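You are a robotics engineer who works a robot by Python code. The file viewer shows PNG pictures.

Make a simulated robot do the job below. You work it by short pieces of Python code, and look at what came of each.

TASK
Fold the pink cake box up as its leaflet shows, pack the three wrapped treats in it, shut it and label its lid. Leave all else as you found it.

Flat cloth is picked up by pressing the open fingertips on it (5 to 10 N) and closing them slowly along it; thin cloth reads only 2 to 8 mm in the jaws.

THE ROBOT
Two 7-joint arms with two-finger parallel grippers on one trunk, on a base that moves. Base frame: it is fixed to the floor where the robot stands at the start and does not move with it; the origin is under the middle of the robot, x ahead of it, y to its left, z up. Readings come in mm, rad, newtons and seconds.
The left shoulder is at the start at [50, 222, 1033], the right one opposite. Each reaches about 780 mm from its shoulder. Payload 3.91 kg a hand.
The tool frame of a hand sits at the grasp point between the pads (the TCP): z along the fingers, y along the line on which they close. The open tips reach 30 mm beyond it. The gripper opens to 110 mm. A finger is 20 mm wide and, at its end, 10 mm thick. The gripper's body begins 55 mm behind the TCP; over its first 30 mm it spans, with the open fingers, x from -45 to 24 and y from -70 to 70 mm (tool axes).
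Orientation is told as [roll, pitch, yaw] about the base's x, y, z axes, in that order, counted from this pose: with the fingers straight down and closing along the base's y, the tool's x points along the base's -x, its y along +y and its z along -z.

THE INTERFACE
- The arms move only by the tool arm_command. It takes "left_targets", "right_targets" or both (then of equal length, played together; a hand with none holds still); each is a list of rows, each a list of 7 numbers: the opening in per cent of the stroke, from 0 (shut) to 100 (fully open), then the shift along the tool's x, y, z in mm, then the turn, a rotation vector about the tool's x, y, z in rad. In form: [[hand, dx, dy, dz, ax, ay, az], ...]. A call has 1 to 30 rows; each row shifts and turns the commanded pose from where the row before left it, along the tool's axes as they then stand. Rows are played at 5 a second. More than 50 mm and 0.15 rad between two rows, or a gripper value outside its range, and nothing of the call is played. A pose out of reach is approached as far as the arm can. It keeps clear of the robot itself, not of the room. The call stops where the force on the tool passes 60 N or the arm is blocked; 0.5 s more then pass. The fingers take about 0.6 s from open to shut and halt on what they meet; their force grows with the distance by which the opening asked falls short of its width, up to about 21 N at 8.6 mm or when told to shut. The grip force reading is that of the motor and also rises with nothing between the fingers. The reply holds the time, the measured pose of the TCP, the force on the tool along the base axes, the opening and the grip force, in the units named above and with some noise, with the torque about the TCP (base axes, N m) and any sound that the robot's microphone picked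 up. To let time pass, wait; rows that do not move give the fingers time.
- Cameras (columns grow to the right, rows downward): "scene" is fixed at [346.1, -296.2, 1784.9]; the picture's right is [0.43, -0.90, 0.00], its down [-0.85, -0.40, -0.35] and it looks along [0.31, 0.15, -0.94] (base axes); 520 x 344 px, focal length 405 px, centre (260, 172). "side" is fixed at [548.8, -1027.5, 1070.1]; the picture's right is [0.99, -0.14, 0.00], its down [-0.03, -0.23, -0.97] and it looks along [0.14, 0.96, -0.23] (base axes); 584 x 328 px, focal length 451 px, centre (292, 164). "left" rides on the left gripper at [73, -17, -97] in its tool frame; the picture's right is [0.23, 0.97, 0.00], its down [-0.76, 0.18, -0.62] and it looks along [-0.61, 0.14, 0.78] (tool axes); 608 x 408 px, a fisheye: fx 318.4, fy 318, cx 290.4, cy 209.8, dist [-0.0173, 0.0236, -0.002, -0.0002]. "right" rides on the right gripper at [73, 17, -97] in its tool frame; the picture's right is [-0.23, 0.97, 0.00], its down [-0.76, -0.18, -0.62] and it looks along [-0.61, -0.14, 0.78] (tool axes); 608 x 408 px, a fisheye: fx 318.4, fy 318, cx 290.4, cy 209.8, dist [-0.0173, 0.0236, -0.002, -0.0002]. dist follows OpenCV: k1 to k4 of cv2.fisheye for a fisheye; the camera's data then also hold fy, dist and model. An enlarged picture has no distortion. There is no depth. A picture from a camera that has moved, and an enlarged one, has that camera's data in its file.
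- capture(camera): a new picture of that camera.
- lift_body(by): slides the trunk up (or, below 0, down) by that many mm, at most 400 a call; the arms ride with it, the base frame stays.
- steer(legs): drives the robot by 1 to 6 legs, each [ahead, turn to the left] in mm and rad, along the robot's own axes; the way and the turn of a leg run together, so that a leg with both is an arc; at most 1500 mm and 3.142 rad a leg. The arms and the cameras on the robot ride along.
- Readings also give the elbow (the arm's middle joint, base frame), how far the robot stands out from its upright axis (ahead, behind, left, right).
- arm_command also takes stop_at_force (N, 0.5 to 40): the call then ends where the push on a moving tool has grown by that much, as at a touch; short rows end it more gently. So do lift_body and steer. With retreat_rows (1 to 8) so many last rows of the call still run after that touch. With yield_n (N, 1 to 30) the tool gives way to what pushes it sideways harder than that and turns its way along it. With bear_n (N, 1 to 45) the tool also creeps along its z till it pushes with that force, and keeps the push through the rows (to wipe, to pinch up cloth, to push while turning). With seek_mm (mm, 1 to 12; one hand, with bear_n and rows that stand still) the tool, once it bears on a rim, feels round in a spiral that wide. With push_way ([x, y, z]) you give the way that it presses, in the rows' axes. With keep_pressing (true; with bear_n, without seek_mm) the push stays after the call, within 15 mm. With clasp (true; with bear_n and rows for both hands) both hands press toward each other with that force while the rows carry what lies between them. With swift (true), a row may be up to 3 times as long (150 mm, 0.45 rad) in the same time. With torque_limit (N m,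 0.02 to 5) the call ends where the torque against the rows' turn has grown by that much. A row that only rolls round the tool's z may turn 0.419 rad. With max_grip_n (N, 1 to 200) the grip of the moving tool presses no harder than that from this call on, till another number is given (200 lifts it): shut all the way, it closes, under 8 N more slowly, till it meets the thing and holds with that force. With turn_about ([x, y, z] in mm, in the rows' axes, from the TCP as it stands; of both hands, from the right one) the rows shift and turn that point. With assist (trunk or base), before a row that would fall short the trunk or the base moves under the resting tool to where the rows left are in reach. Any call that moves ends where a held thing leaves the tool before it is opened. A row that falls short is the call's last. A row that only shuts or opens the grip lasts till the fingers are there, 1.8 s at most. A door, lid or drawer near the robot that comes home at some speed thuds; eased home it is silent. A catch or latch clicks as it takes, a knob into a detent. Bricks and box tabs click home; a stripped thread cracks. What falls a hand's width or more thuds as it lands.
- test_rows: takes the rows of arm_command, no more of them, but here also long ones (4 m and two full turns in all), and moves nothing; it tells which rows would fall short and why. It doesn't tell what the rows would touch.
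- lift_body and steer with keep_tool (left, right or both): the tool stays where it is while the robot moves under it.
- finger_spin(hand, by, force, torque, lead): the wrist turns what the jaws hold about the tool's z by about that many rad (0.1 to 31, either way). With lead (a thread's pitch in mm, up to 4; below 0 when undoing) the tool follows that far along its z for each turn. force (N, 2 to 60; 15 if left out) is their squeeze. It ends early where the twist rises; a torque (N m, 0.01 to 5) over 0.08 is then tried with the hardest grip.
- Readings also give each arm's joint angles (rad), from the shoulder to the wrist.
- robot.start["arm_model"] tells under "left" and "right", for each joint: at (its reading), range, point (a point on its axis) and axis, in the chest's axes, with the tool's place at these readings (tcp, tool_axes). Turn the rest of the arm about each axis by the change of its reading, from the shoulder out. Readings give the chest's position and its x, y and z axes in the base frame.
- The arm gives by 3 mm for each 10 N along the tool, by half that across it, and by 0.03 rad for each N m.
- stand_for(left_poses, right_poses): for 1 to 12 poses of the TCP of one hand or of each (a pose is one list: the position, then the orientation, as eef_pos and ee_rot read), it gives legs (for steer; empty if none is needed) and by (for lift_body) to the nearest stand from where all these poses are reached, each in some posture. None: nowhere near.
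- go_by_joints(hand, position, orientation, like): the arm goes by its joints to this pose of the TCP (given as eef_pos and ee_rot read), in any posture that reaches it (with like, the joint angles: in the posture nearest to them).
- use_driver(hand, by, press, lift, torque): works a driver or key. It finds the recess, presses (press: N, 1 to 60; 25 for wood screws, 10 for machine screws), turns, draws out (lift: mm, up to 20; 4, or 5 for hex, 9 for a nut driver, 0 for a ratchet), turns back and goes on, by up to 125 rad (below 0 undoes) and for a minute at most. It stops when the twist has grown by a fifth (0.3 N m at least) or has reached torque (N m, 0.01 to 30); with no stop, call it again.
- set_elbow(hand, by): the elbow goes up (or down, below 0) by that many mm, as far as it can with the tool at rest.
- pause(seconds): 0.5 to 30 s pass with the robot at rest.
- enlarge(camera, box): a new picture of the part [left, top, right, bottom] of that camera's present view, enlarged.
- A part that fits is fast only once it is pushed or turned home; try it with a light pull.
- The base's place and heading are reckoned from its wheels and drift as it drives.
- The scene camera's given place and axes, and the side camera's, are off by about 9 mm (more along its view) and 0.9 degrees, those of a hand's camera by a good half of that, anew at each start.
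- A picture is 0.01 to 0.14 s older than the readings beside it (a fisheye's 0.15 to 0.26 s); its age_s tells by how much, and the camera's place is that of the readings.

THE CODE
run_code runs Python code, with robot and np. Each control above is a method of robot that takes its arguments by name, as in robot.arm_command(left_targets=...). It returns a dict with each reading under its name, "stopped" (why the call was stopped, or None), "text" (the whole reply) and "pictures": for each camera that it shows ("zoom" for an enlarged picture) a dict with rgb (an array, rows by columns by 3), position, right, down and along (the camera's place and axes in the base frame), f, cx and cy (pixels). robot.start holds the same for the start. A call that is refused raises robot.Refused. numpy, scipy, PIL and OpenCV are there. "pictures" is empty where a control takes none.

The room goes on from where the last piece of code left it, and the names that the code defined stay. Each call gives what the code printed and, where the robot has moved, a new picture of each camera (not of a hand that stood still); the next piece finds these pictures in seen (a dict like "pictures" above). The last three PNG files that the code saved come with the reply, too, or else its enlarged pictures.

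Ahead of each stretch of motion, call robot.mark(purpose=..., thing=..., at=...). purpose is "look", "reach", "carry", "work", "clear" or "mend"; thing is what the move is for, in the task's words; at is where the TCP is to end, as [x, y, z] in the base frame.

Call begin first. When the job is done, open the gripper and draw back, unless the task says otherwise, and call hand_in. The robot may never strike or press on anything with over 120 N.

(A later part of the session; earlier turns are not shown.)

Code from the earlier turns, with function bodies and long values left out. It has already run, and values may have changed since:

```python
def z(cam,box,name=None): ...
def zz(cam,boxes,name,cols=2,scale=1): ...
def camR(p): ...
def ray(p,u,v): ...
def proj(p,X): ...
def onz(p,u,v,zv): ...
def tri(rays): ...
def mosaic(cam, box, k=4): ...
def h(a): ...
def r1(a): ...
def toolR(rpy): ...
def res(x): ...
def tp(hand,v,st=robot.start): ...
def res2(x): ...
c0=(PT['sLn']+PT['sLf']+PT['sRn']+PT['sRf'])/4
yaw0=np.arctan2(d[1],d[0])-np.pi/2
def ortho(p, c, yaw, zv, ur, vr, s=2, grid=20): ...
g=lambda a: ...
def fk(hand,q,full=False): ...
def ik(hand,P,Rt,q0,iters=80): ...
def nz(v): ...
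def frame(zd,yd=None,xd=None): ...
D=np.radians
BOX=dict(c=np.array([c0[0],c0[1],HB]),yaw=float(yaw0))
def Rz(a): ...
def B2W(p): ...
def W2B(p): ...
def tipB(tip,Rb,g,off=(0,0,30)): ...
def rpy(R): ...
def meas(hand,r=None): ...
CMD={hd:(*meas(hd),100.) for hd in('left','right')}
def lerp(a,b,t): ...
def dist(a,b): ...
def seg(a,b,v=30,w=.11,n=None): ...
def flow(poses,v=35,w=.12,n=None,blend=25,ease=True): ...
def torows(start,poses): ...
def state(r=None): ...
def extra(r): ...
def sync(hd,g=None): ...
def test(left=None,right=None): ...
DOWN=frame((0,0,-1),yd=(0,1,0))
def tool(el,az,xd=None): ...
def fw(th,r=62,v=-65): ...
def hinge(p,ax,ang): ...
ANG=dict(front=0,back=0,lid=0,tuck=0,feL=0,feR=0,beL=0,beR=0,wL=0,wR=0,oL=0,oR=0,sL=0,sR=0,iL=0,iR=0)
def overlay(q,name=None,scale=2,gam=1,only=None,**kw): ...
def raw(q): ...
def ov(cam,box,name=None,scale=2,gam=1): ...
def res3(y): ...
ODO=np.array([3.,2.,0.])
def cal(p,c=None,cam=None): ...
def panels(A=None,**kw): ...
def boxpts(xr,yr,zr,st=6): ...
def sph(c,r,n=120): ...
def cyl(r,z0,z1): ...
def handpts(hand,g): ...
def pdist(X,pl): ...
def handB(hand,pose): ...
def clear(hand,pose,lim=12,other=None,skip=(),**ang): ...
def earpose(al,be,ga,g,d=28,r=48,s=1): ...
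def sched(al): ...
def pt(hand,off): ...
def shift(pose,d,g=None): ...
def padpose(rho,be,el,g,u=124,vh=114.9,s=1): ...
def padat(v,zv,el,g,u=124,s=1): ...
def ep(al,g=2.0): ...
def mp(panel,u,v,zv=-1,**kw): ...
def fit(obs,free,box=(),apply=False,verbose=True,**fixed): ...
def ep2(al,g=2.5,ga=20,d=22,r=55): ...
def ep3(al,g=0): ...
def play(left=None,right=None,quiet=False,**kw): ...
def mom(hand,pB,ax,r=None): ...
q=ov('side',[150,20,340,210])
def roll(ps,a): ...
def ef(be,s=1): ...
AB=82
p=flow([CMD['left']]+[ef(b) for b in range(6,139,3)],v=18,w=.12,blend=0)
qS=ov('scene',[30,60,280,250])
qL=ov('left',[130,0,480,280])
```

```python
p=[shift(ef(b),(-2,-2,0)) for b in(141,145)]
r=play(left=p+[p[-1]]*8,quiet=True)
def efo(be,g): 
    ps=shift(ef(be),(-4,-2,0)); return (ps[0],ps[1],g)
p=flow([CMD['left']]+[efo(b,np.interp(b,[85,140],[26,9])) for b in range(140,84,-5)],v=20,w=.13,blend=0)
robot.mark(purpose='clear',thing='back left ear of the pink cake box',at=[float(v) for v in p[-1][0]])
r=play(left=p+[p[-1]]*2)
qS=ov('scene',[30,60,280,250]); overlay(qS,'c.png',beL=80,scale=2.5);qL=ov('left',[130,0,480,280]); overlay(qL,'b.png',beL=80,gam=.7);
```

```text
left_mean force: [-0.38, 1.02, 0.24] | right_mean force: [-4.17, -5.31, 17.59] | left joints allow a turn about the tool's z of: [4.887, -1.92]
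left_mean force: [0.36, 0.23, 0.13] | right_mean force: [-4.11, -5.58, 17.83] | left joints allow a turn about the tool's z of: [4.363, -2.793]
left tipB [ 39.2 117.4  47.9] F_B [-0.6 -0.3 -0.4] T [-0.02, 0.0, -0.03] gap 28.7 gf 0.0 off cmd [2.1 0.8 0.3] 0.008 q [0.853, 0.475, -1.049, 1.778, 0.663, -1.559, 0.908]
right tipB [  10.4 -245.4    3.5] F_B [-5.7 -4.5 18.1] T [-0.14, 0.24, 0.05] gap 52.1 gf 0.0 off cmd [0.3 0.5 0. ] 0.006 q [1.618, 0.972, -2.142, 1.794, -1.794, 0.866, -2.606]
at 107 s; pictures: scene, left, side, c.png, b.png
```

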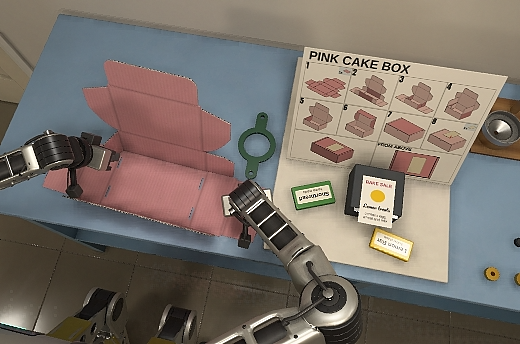

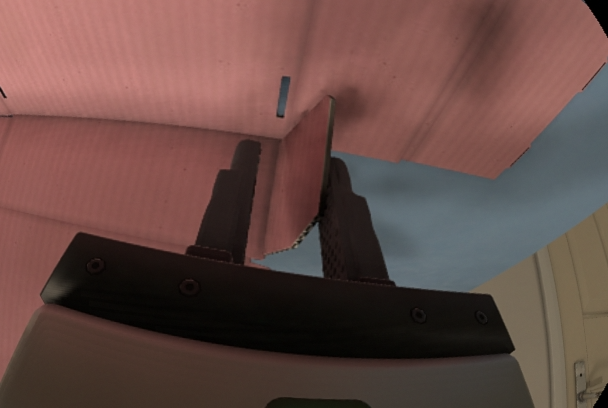

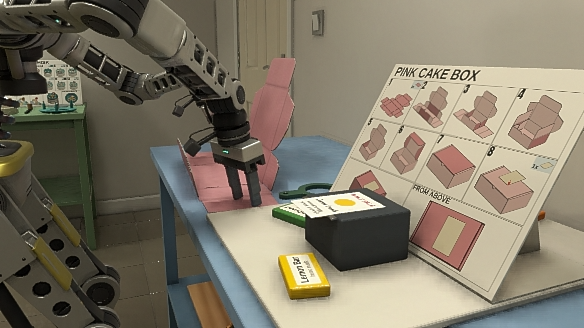

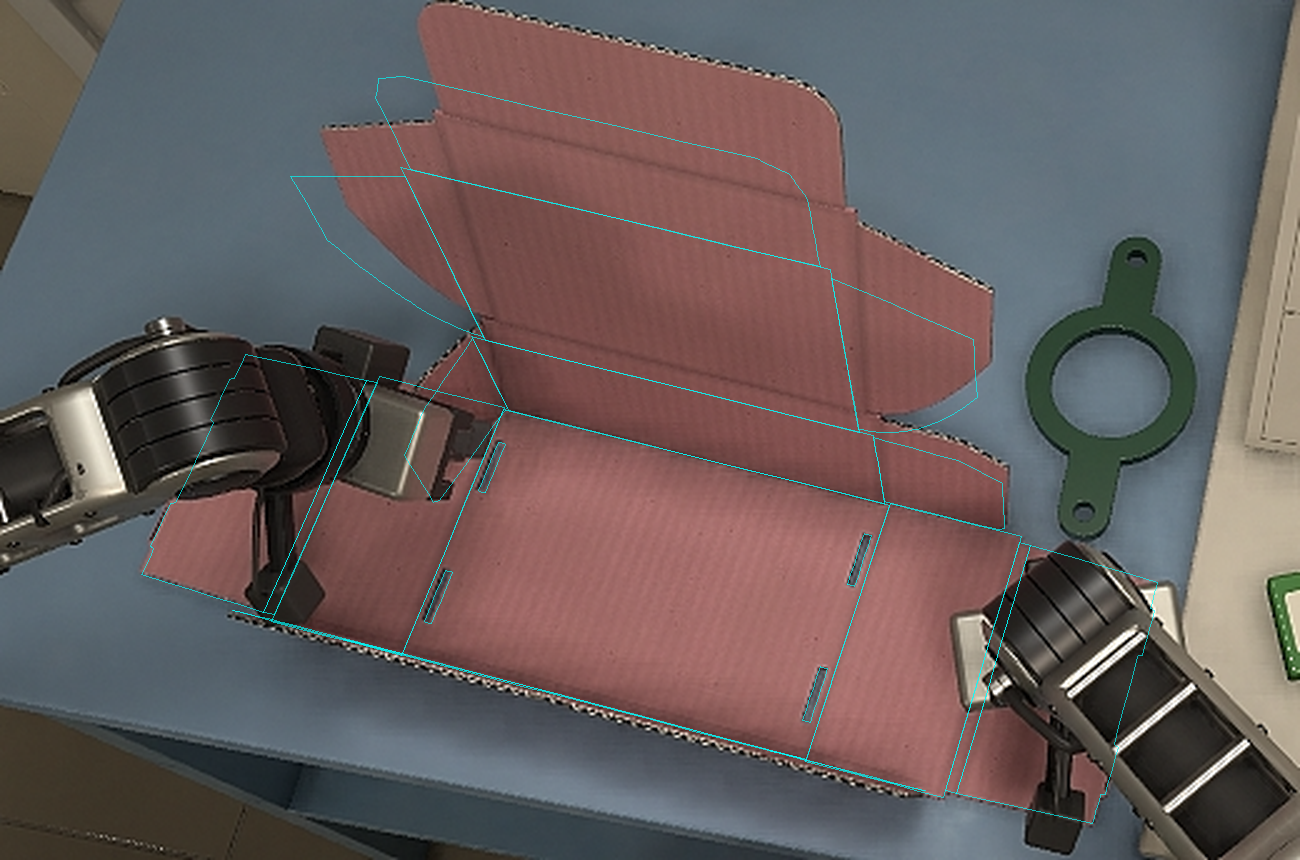

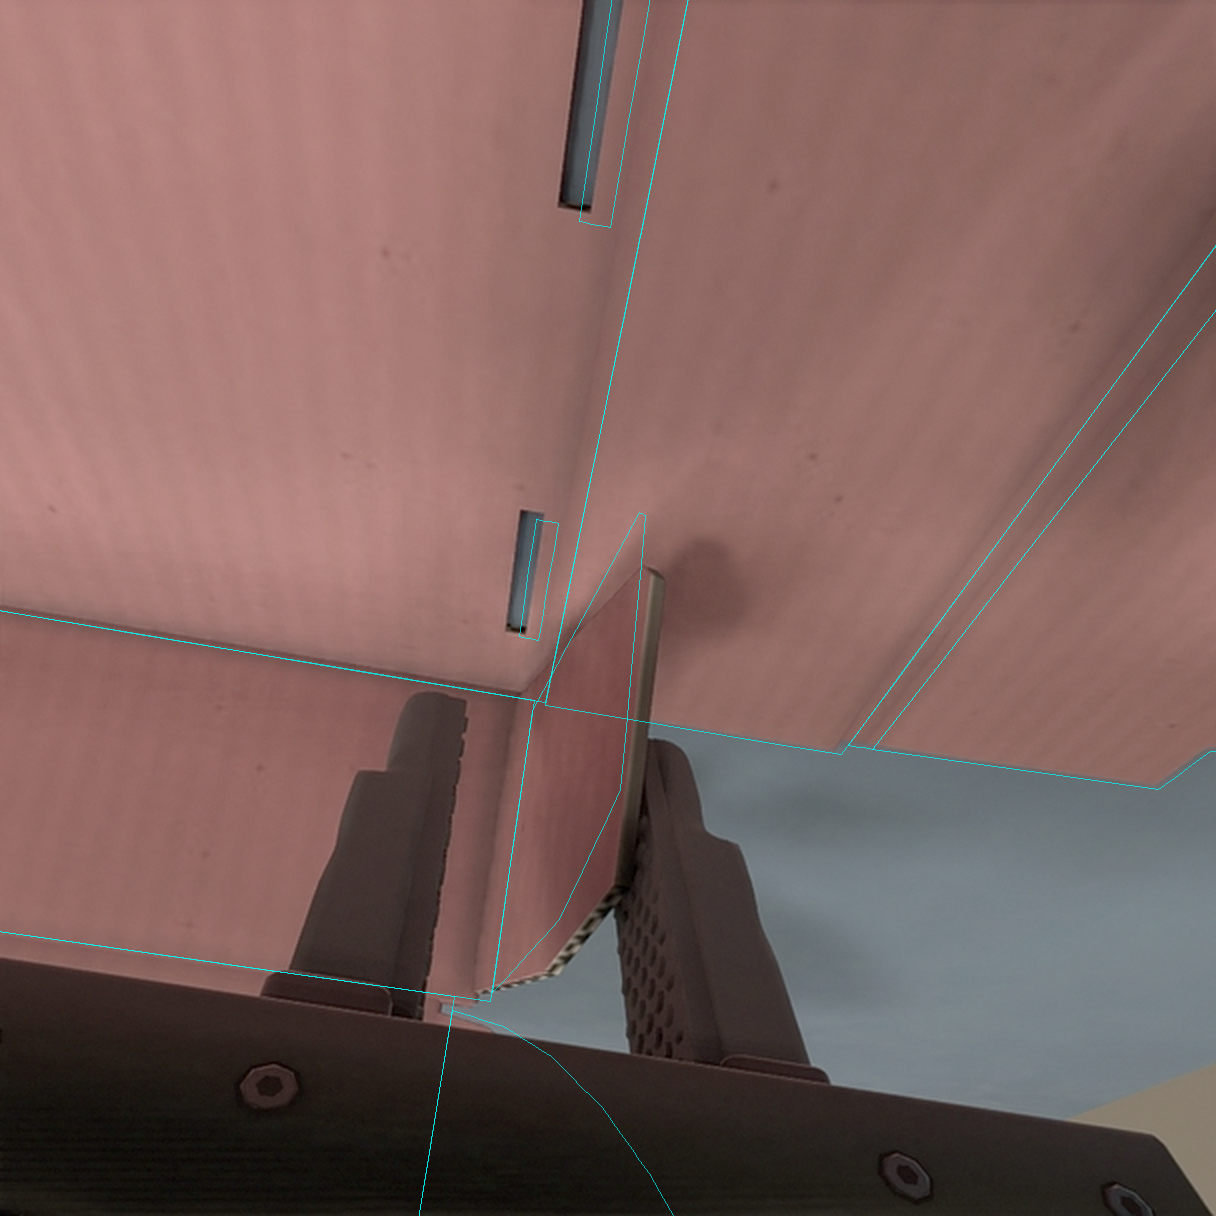

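```python
fit([(qS,(437,112),2.5,'lid',(305,107.5)),(qS,(856,210),2.5,'lid',(305,-107.5)),(qS,(323,128),2.5,'wL',(274,176)),(qS,(993,291),2.5,'wR',(274,-176)),(qS,(1008,466),2.5,'beR',(137,-187.5)),(qS,(879,416),2.5,'back',(155,-115.5)),(qS,(229,615),2.5,'feL',(-137,187.5)),(qS,(918,795),2.5,'feR',(-137,-187.5))],dict(back=78,lid=0,front=80),apply=True)
fit([(qL,(652,570),2,'beL',(82,186)),(qL,(622,888),2,'beL',(137,187.5)),(qL,(532,512),2,'base',(25,112,0)),(qL,(516,632),2,'base',(56.5,112,0)),(qL,(575,210),2,'base',(-25,112,0))],dict(beL=80),box=('u','v'),apply=True)
ODO[:2]+=(Rz(BOX['yaw'])@[-1.2,-2.2,0])[:2]
sync('left')
def fear(be,g=13,d=46,r=34,s=1,up=0):
    a,b=D(ANG['front']+2),D(be); er=np.array([-np.cos(a),0,np.sin(a)]);en=np.array([np.sin(a),0,np.cos(a)]);ev=np.array([0,s,0.])
    ed=np.cos(b)*ev+np.sin(b)*en; az=s*D(np.interp(be,[0,142],[74,-36]))
    return tipB(np.array([-76.6,s*114.9,-1])+(r+up)*er+d*ed,frame(-er,yd=(-np.sin(az),np.cos(az),0)),g)
c=CMD['left']; out=(c[0]-c[1][:,2]*55,c[1],26)
LpA=flow([c,out,fear(0,26,up=62),fear(0,26,up=35),fear(0,22)],v=32)
LpB=flow([fear(0,22)]+[fear(b,np.interp(b,[0,20],[22,12])) for b in range(4,143,3)],v=16,w=.13,blend=0)
for ps in LpA: print(clear('left',ps,lim=6),end=' / ')
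for be in range(0,143,20): print(be,clear('left',fear(be),feL=be,skip=('feL',)))
test(LpA+LpB); print(len(LpA),len(LpB))
```

```text
{'back': 71.9, 'lid': 0.8, 'front': 76.9} res mm [-0.3 -0.1  0.4  0.3  0.1  0.9  0.1 -1.3 -0.   1.   1.4 -0.2  1.   0.6 -5.1 -0.7]
{'beL': 74.8, 'u': -2.0, 'v': -3.4} res mm [ 0.2  0.7 -0.4  0.   0.1  0.2 -0.   0.2  0.1 -0.6]
f+/beL 2 /  /  /  /  /  /  /  /  /  /  /  /  /  /  / f+/feL 5 / 0 
20 
40 
60 
80 
100 
120 
140 f-/front 9
left 32 every row is in reach
16 16
at 107 s; pictures: scene, side
```

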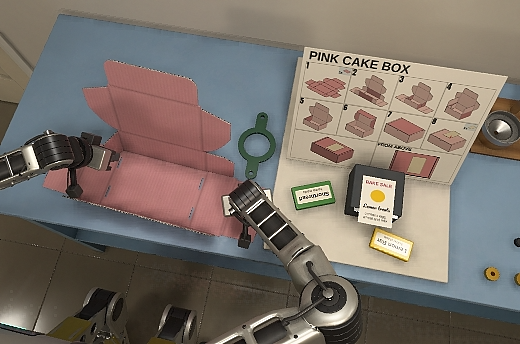

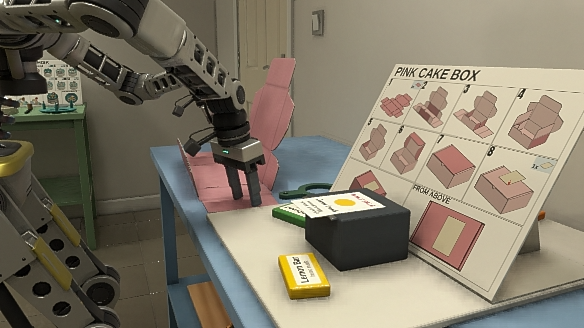

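```python
robot.mark(purpose='reach',thing='front left ear of the pink cake box',at=[float(v) for v in fear(0)[0]])
r=play(left=LpA,quiet=True)
robot.mark(purpose='work',thing='front left ear of the pink cake box',at=[float(v) for v in fear(146)[0]])
LpB=flow([fear(0,22)]+[fear(b,np.interp(b,[0,20],[22,12])) for b in range(5,147,3)],v=16,w=.13,blend=0)
r=play(left=LpB+[LpB[-1]]*6)
qS=ov('scene',[30,60,280,250]); overlay(qS,'c.png',feL=138,scale=2.5);qL=ov('left',[130,0,480,280]); overlay(qL,'b.png',feL=138,gam=.7);
```

```text
left joints allow a turn about the tool's z of: [5.934, -1.047]
left_mean force: [0.47, 1.01, 0.32] | right_mean force: [-3.93, -5.55, 19.45] | left joints allow a turn about the tool's z of: [4.014, -2.793]
left tipB [-56.9  78.5  37.5] F_B [0.4 0.8 0.1] T [0.01, 0.04, 0.04] gap 12.9 gf 0.4 off cmd [1.1 1.9 0.1] 0.006 q [1.168, 0.469, -1.52, 1.925, 1.0, -1.536, 0.787]
right tipB [  12.5 -240.9    2.5] F_B [-4.1 -4.5 18.8] T [-0.1, 0.24, -0.1] gap 52.1 gf 0.1 off cmd [ 0.4  1.6 -0.9] 0.008 q [1.613, 0.969, -2.142, 1.791, -1.798, 0.86, -2.599]
at 116 s; pictures: scene, left, side, c.png, b.png
```

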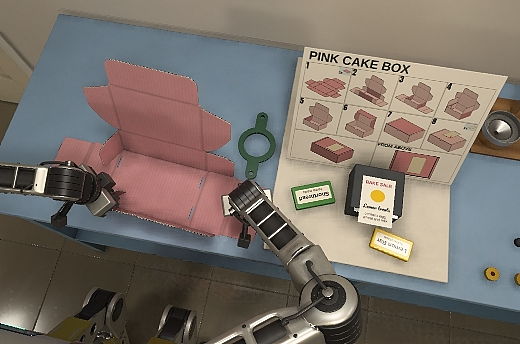

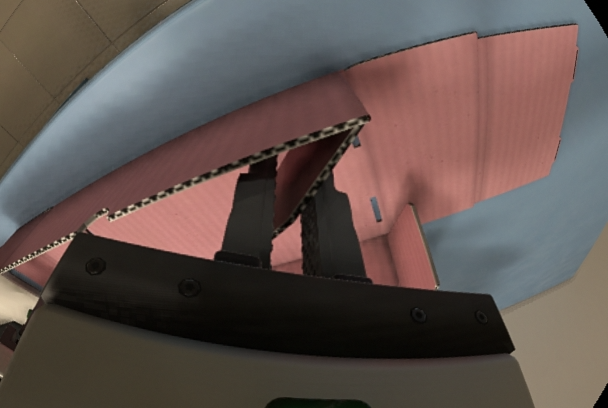

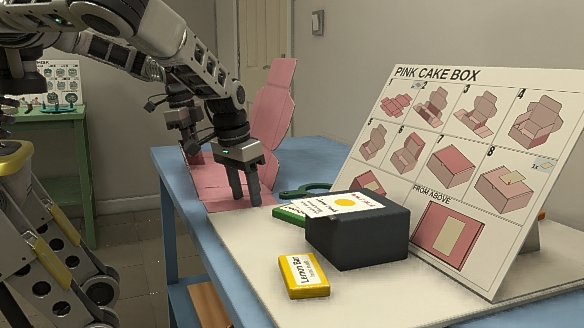

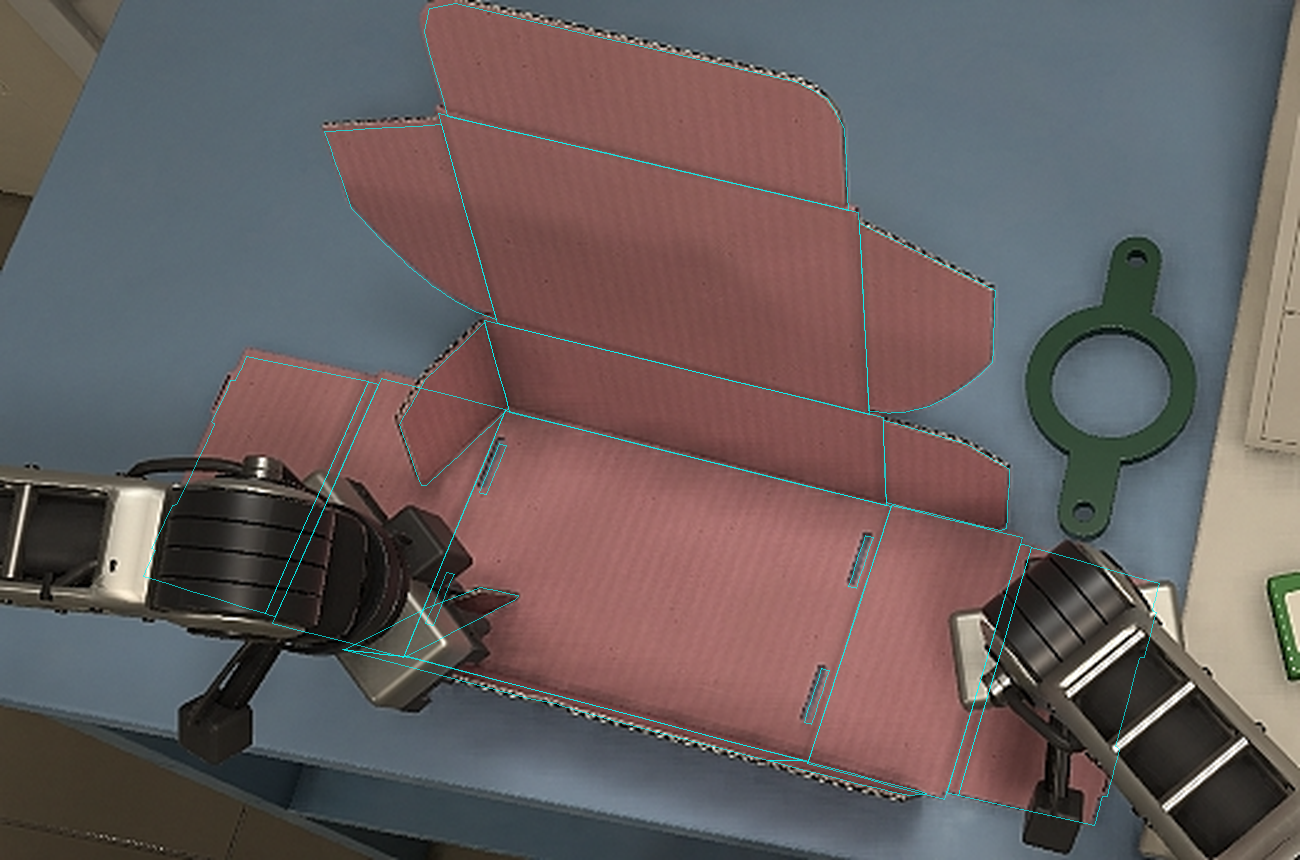

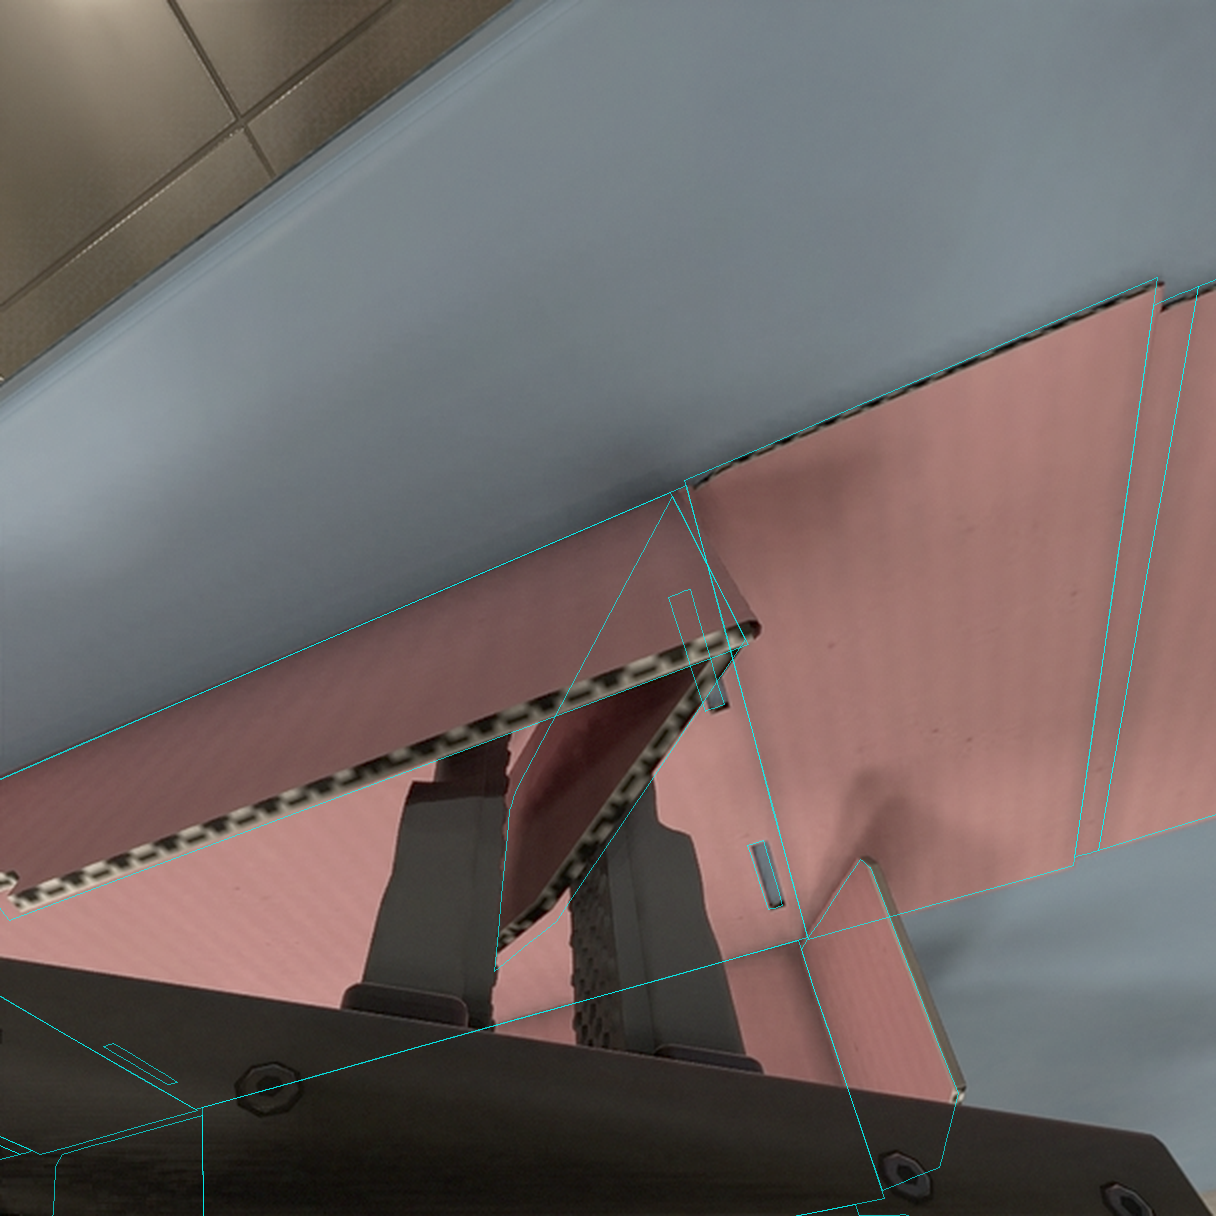

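```python
ANG.update(feL=78,beL=75,front=78)
HL=tipB((0,42,1),tool(66,-90),80)
c=CMD['left']
LpA=flow([c,fear(128,20,up=8),fear(115,30,up=58),tipB((-8,62,92),tool(72,-70),65),tipB((0,56,45),tool(66,-90),80),tipB((0,45,10),tool(66,-90),80)],v=30)
print([clear('left',ps,lim=8,skip=('feL',)) for ps in LpA]); print(clear('left',HL,lim=15))
def earframe(wall,al,be,s):
    a,b=D(al),D(be); k=1 if wall=='b' else -1
    er=np.array([k*np.cos(a),0,np.sin(a)]);en=np.array([-k*np.sin(a),0,np.cos(a)]);ev=np.array([0,s,0.])
    return np.array([k*76.6,s*114.9,-1]),er,np.cos(b)*ev+np.sin(b)*en,-np.sin(b)*ev+np.cos(b)*en
def bpush(be,back=11,d=56):
    o,er,ed,n=earframe('b',np.interp(be,[0,60,140],[78,80,72]),be,-1)
    az=D(np.interp(be,[0,50,142],[80,70,42])); e=D(np.interp(be,[0,60,142],[33,38,50]))
    zt=np.array([np.cos(e)*np.cos(az),np.cos(e)*np.sin(az),-np.sin(e)])
    Rb=frame(zt,xd=(-1,0.0,0))
    # the tip's corner that leads toward the ear
    lead=max((Rb@[a,b,0])@n for a in(-9,9) for b in(-9,9))
    return tipB(o+30*er+d*ed-n*(lead+1.5+(back-11)),Rb,0)
def fpush(be,back=0,up=0):
    o,er,ed,n=earframe('f',np.interp(be,[0,60,140],[82,84,76]),be,-1)
    az=D(np.interp(be,[0,142],[-10,-70])); Rb=frame(-er+.2*n,yd=(-np.sin(az),np.cos(az),0))
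    lead=max((Rb@[a,b,0])@n for a in(-9,9) for b in(-9,9))
    return tipB(o+(26+up)*er+52*ed-n*(lead+1.5+back),Rb,0)
for be in range(0,143,20): print('b',be,clear('right',bpush(be),other=HL,beR=be,back=76,lim=14))
for be in range(0,143,20): print('f',be,clear('right',fpush(be),other=HL,feR=be,beR=75,front=82,lim=14))
test(LpA,[shift(CMD['right'],(0,0,40)),shift(bpush(0),(22,-40,5)),shift(bpush(0),(22,0,0))]+[bpush(b) for b in range(0,143,20)]+[tipB((20,-120,110),tool(70,10),0),tipB((-105,-170,100),DOWN,0)]+[fpush(b) for b in range(0,143,20)])
```

```text
['f-/front 8', '', '', '', '', '', '', '', '', '', '', '', '', '', '', '', '']
f+/table -1, f-/table -1
b 0 f+/beR -1, f-/beR -1
b 20 f+/beR -1, f-/beR 1
b 40 f+/beR -1, f-/beR 3
b 60 f+/beR -0, f-/beR 5
b 80 f+/beR -1, f-/beR 6
b 100 f+/beR -0, f-/beR 7
b 120 f+/beR -1, f-/beR 5
b 140 f+/beR -1, f-/beR 2
f 0 f+/feR -1, f-/feR 1
f 20 f+/feR -1, f-/feR 5
f 40 f+/feR -1, f-/feR 8
f 60 f+/feR -1, f-/feR 9
f 80 f+/feR -1, f-/feR 7
f 100 f+/feR -1, f-/feR 3
f 120 f+/feR -1, f-/feR -1
f 140 f+/feR 2, f-/feR -1
left 17 every row is in reach
right 21 right hand would fall short: row 2, 3, 4, 5 (row 2: joint 7 at its end (1 is at the shoulder); short by 60.0 mm and 0.576 rad; another posture of the arm reaches the last pose; with assist the robot looks for a place from which the rows are in reach)
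at 116 s; pictures: scene, side
```

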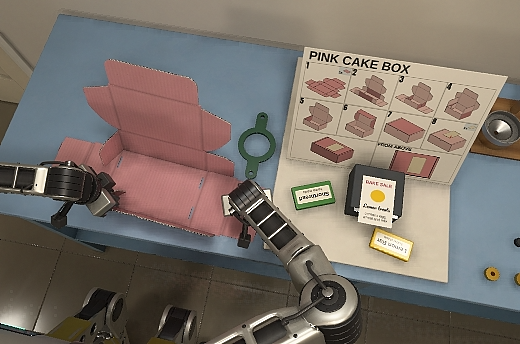

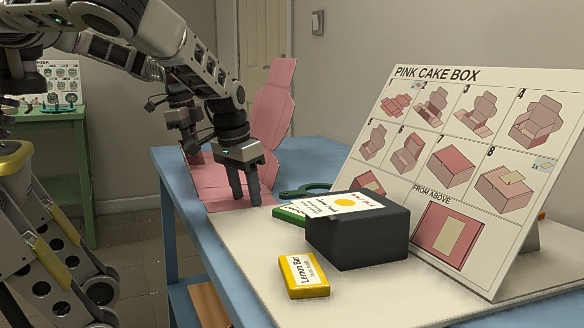

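```python
def bpush(be,back=0,d=56,rho=70):
    o,er,ed,n=earframe('b',np.interp(be,[0,60,140],[76,80,72]),be,-1)
    az=D(np.interp(be,[0,50,142],[78,68,42])); e=D(np.interp(be,[0,60,142],[36,40,50]))
    zt=np.array([np.cos(e)*np.cos(az),np.cos(e)*np.sin(az),-np.sin(e)])
    side=np.array([-np.sin(az),np.cos(az),0]); upv=np.cross(zt,side)
    Rb=frame(zt,xd=np.cos(D(rho))*side+np.sin(D(rho))*upv*np.sign(upv[2]))
    lead=max((Rb@[a,b,0])@n for a in(-9,9) for b in(-9,9))
    return tipB(o+30*er+d*ed-n*(lead+1.5+back),Rb,0)
for rho in(45,70):
    for be in range(0,143,28): print('b',be,clear('right',bpush(be,rho=rho),other=HL,beR=be,back=76,lim=14))
    test(None,[shift(CMD['right'],(0,0,40)),shift(bpush(0,rho=rho),(22,-40,5)),shift(bpush(0,rho=rho),(22,0,0))]+[bpush(b,rho=rho) for b in range(0,143,20)]+[tipB((20,-120,110),tool(70,-30),0),tipB((-105,-170,100),tool(90,-30),0)]+[fpush(b) for b in range(0,143,20)])
```

```text
b 0 f+/beR -1, f-/beR -1
b 28 f+/beR 3, f-/beR -1
b 56 f+/beR 1, f-/beR -0
b 84 f+/beR -0, f-/beR -1
b 112 f+/beR -1, f-/beR 1
b 140 f+/beR -1, f-/beR 2
right 21 every row is in reach
b 0 f+/beR -1, f-/beR -1
b 28 f+/beR 6, f-/beR -1
b 56 f+/beR 4, f-/beR -1
b 84 f+/beR 3, f-/beR -1
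b 112 f+/beR 0, f-/beR -1
b 140 f+/beR -1, f-/beR -0
right 21 every row is in reach
at 116 s; pictures: scene, side
```

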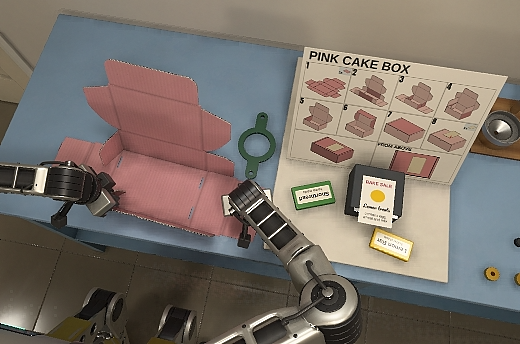

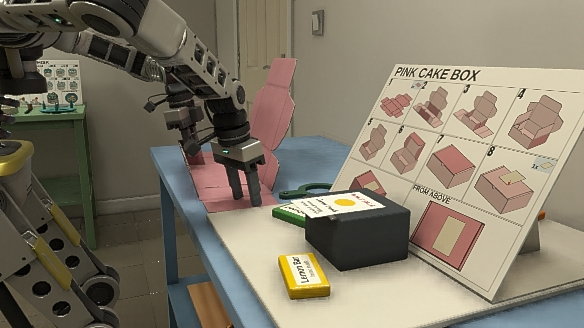

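```python
def w0(u,v,zv): return np.r_[c0+Rz(yaw0)[:2,:2]@[u,v],zv]
ENV={'leaflet':np.array([(746.8,-200.2,789),(846.7,-608.6,797),(996.6,-571.4,1055),(890.4,-162,1055)]),
'disp':np.array([(772.3,-364.6,865),(798.1,-479.8,865),(655,-512,865),(629,-396,865)]),
'dispL':np.array([(772.3,-364.6,865),(772.3,-364.6,789),(655,-391,789),(655,-391,865)]),
'ring':np.array([w0(85,-215,793),w0(85,-243,793),w0(185,-272,793),w0(283,-231,793),w0(283,-201,793),w0(185,-170,793)]),
'board':np.array([(509.9,-241,790),(614.3,-666.7,790),(1155,-534,790),(1050.9,-108.3,790)]),
'green':np.array([(628,-275,805),(676,-243,805),(730,-322,805),(682,-355,805)])}
def envclear(hand,pose,lim=15):
    out=[]
    for k,v in handpts(hand,pose[2]).items():
        X=v@pose[1].T+pose[0]-[ODO[0],ODO[1],0]
        for n,pl in ENV.items():
            d=pdist(X,pl).min()
            if d<lim: out.append(f'{k}/{n} {d:.0f}')
    return ', '.join(out)
bp=lambda be,**k: bpush(be,rho=55,**k)
RpA=flow([CMD['right'],shift(CMD['right'],(0,0,25),30),shift(bp(0),(20,-38,12)),shift(bp(0),(18,-4,2))],v=30)
print([clear('right',ps,lim=8)+envclear('right',ps) for ps in RpA])
robot.mark(purpose='reach',thing='hold the floor of the pink cake box (left hand)',at=[float(v) for v in HL[0]])
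r=play(left=LpA,quiet=True)
r=play(left=[CMD['left']]*5,bear_n=20,keep_pressing=True,push_way=[float(v) for v in CMD['left'][1].T@[0,0,-1]])
qL=ov('left',[60,0,560,300]); overlay(qL,'b.png',gam=.7); qS=ov('scene',[30,60,280,250]); overlay(qS,'c.png',scale=2.5);
```

```text
['', '', '', '', '', '', '', '', '', '', 'f-/ring 12', 'f-/ring 10', 'f-/ring 11', 'f-/ring 12', 'f-/ring 13', 'f-/ring 14', 'f+/ring 14, f-/ring 10', 'f-/beR 3']
left joints allow a turn about the tool's z of: [2.269, -3.665]
left_mean force: [-3.03, 3.34, 14.55] | right_mean force: [-3.14, -5.52, 18.81] | left joints allow a turn about the tool's z of: [2.269, -4.189]
left tipB [ 0.2 45.6  4.6] F_B [-3.7  6.  19.6] T [0.04, 0.2, 0.0] gap 87.6 gf 0.1 off cmd [0. 0. 0.] 0.0 q [1.073, 0.476, -1.398, 1.504, 1.403, -1.136, -0.675]
right tipB [  12.6 -240.8    2.6] F_B [-4.2 -5.7 20.3] T [-0.06, 0.25, -0.04] gap 52.1 gf 0.1 off cmd [ 0.3  1.7 -0.9] 0.013 q [1.613, 0.969, -2.142, 1.789, -1.796, 0.86, -2.602]
at 121 s; pictures: scene, left, side, b.png, c.png
```

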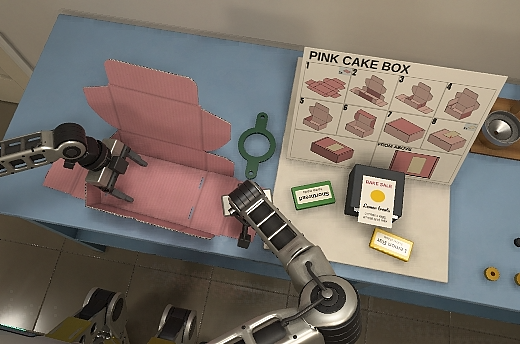

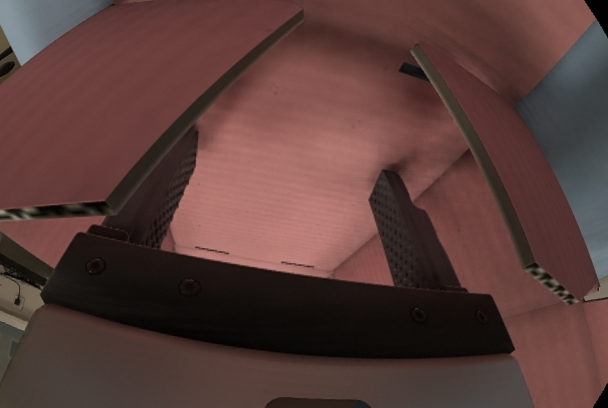

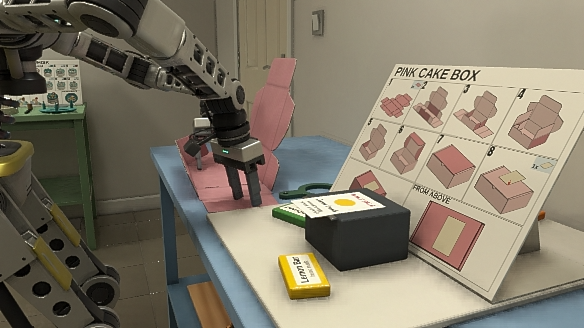

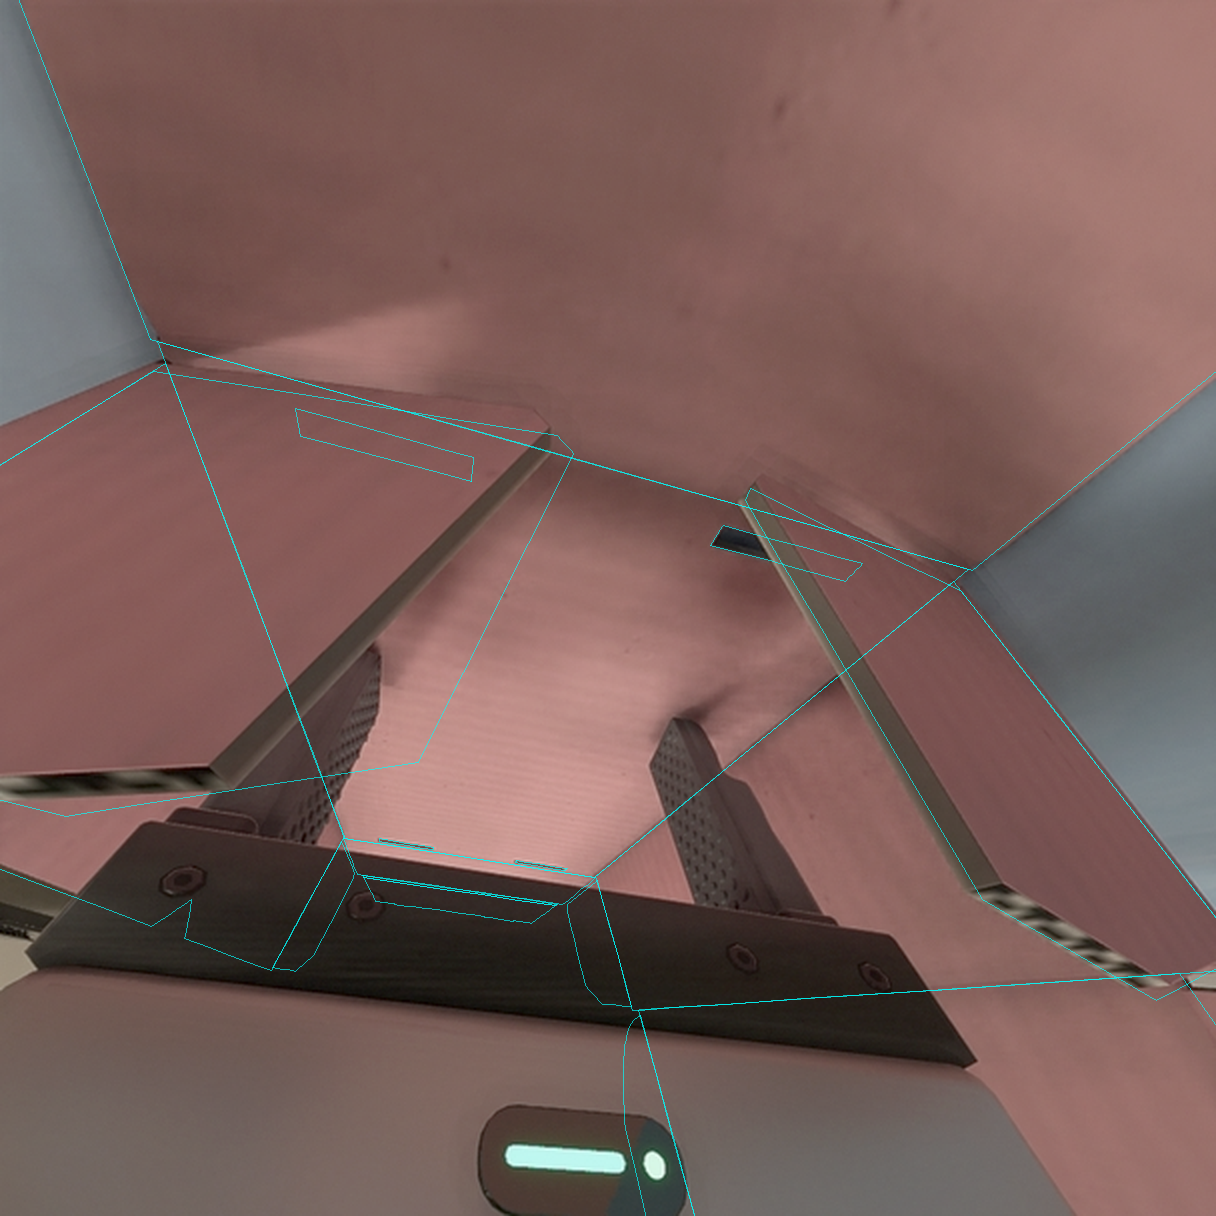

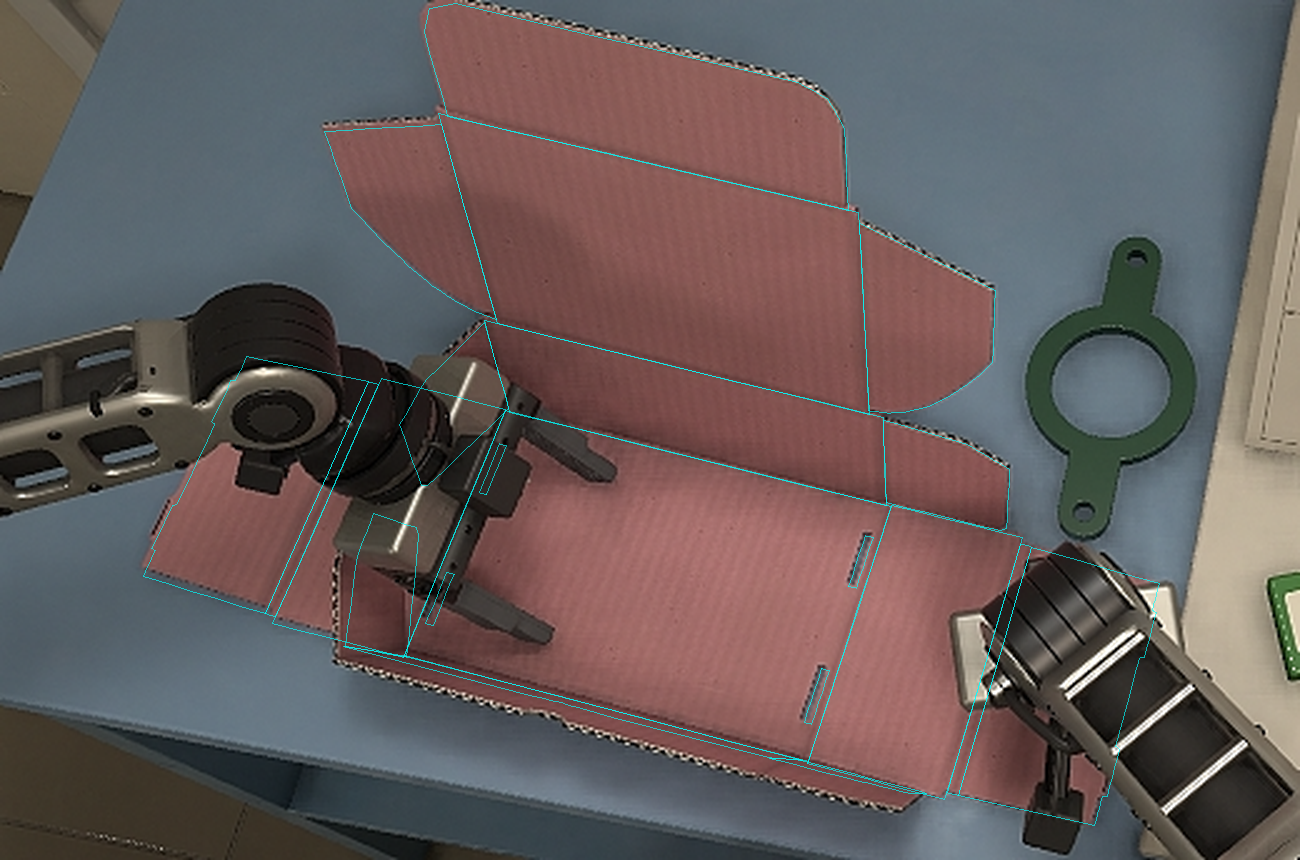

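```python
ANG.update(front=70,feL=77)
sync('right')
RpA=flow([CMD['right'],shift(CMD['right'],(0,0,34),30),shift(bp(0),(24,-38,18)),shift(bp(0),(21,-4,8))],v=30,w=.14)
RpB=flow([RpA[-1],shift(bp(0),(0,0,4))]+[bp(b) for b in range(8,146,4)],v=16,w=.12,blend=10)
print(len(RpA),len(RpB)); test(None,RpA+RpB)
robot.mark(purpose='reach',thing='back right ear of the pink cake box',at=[float(v) for v in RpA[-1][0]])
r=play(right=RpA)
qL=ov('left',[150,180,400,330]); qS=ov('scene',[160,90,300,200]); overlay(qS,'c.png',scale=2.5); q=ov('side',[200,80,340,210]); overlay(q,'a.png',gam=.8);
```

```text
17 13
right 30 every row is in reach
right joints allow a turn about the tool's z of: [5.76, -0.698]
left tipB [ 0.3 45.6  4.6] F_B [-5.3  5.8 20.8] T [0.07, 0.18, 0.01] gap 87.6 gf 0.0 off cmd [ 0.1 -0.   0. ] 0.0 q [1.072, 0.478, -1.398, 1.508, 1.4, -1.134, -0.674]
right tipB [ 118.3 -173.5   24.6] F_B [-0.5  0.3 -0.3] T [-0.01, 0.03, 0.02] gap 0.0 gf 16.7 off cmd [ 0.6  1.3 -8.3] 0.011 q [1.197, 0.747, -1.686, 0.929, -0.478, 0.972, -2.339]
at 125 s; pictures: scene, right, side, c.png, a.png
```

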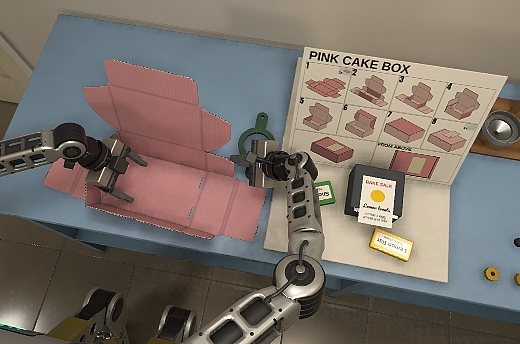

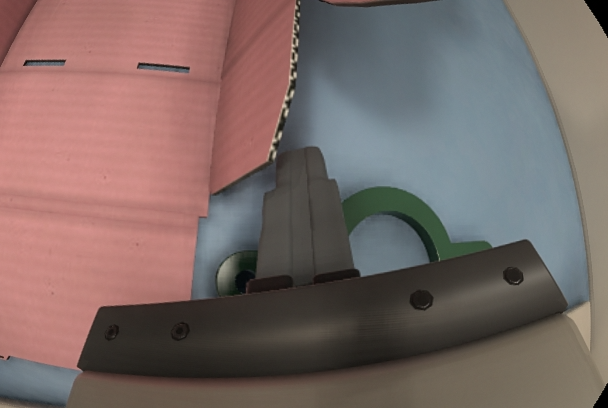

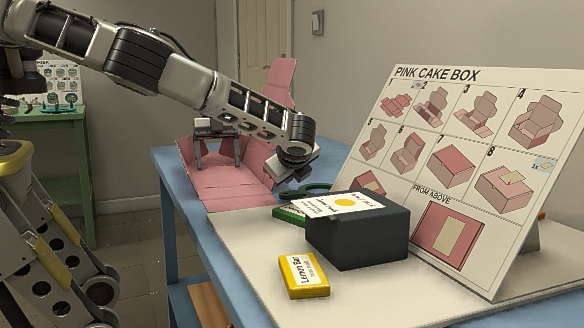

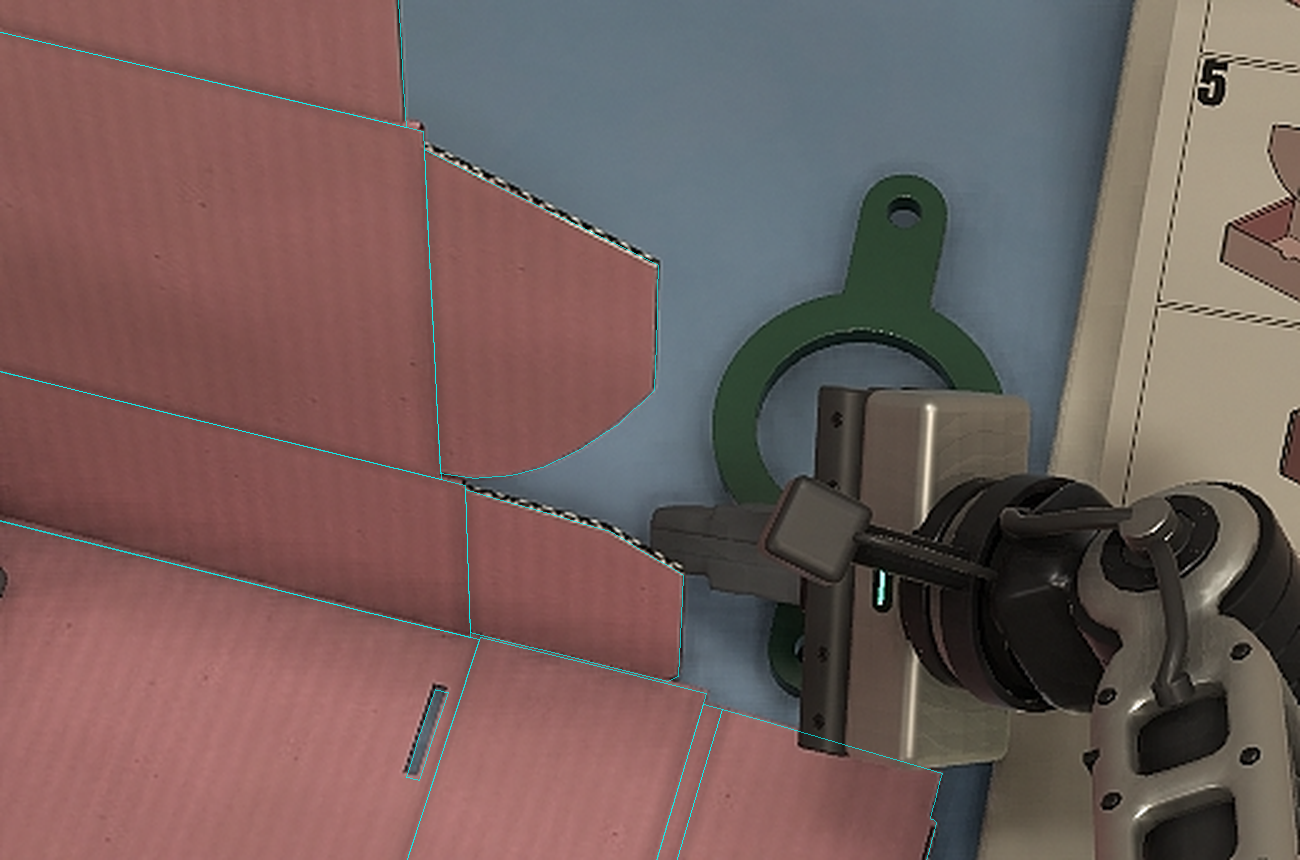

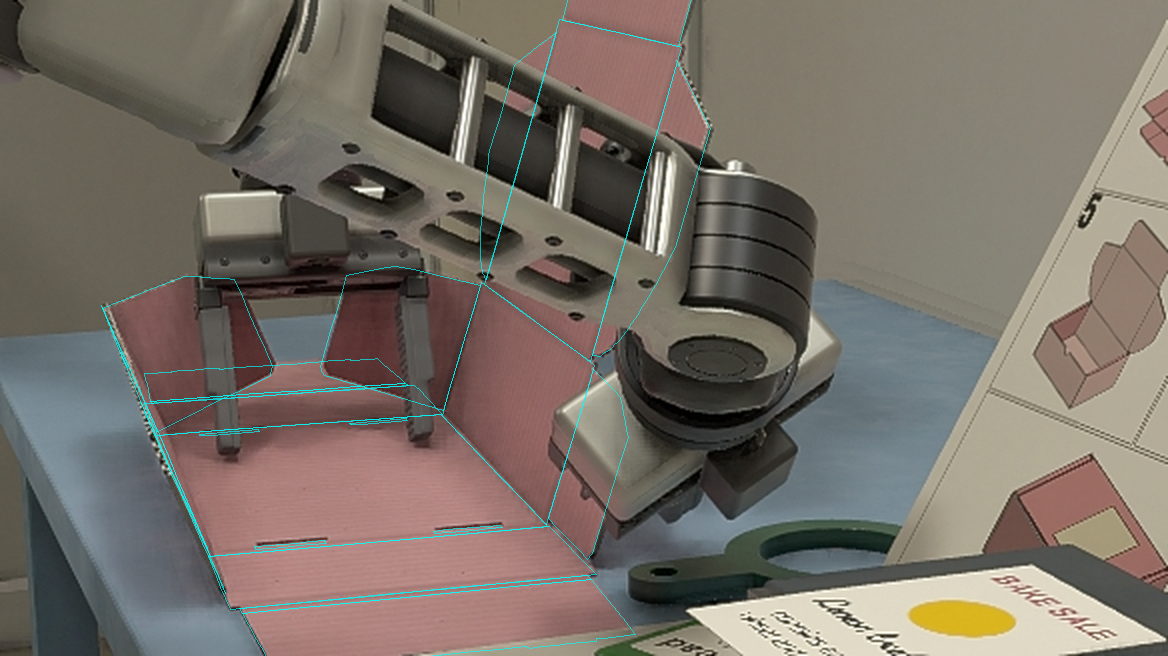

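```python
sync('right')
RpB=flow([CMD['right'],shift(bp(0),(0,0,4))]+[bp(b) for b in range(8,146,4)],v=16,w=.12,blend=10)
robot.mark(purpose='work',thing='back right ear of the pink cake box',at=[float(v) for v in RpB[-1][0]])
r=play(right=RpB+[RpB[-1]]*5)
qL=ov('left',[220,150,400,300]); overlay(qL,'b.png',beR=140,gam=.7); qR=ov('right',[130,0,480,280]); overlay(qR,'a.png',beR=140,gam=.7);
```

```text
left_mean force: [-6.7, 4.34, 20.79] | right_mean force: [-0.06, -1.12, 0.16] | right joints allow a turn about the tool's z of: [6.283, -1.047]
left tipB [ 0.5 45.5  4.6] F_B [-4.5  5.4 21.4] T [0.06, 0.18, 0.02] gap 87.6 gf 0.0 off cmd [ 0.2 -0.1  0. ] 0.003 q [1.075, 0.478, -1.398, 1.51, 1.401, -1.138, -0.672]
right tipB [ 49.8 -75.   39.4] F_B [ 0.2 -0.7 -0.1] T [-0.02, 0.0, -0.01] gap 0.0 gf 16.6 off cmd [ 2.  -0.2 -0.6] 0.004 q [1.871, 0.527, -2.569, 1.89, 0.22, -0.333, -1.974]
at 129 s; pictures: scene, right, side, b.png, a.png
```

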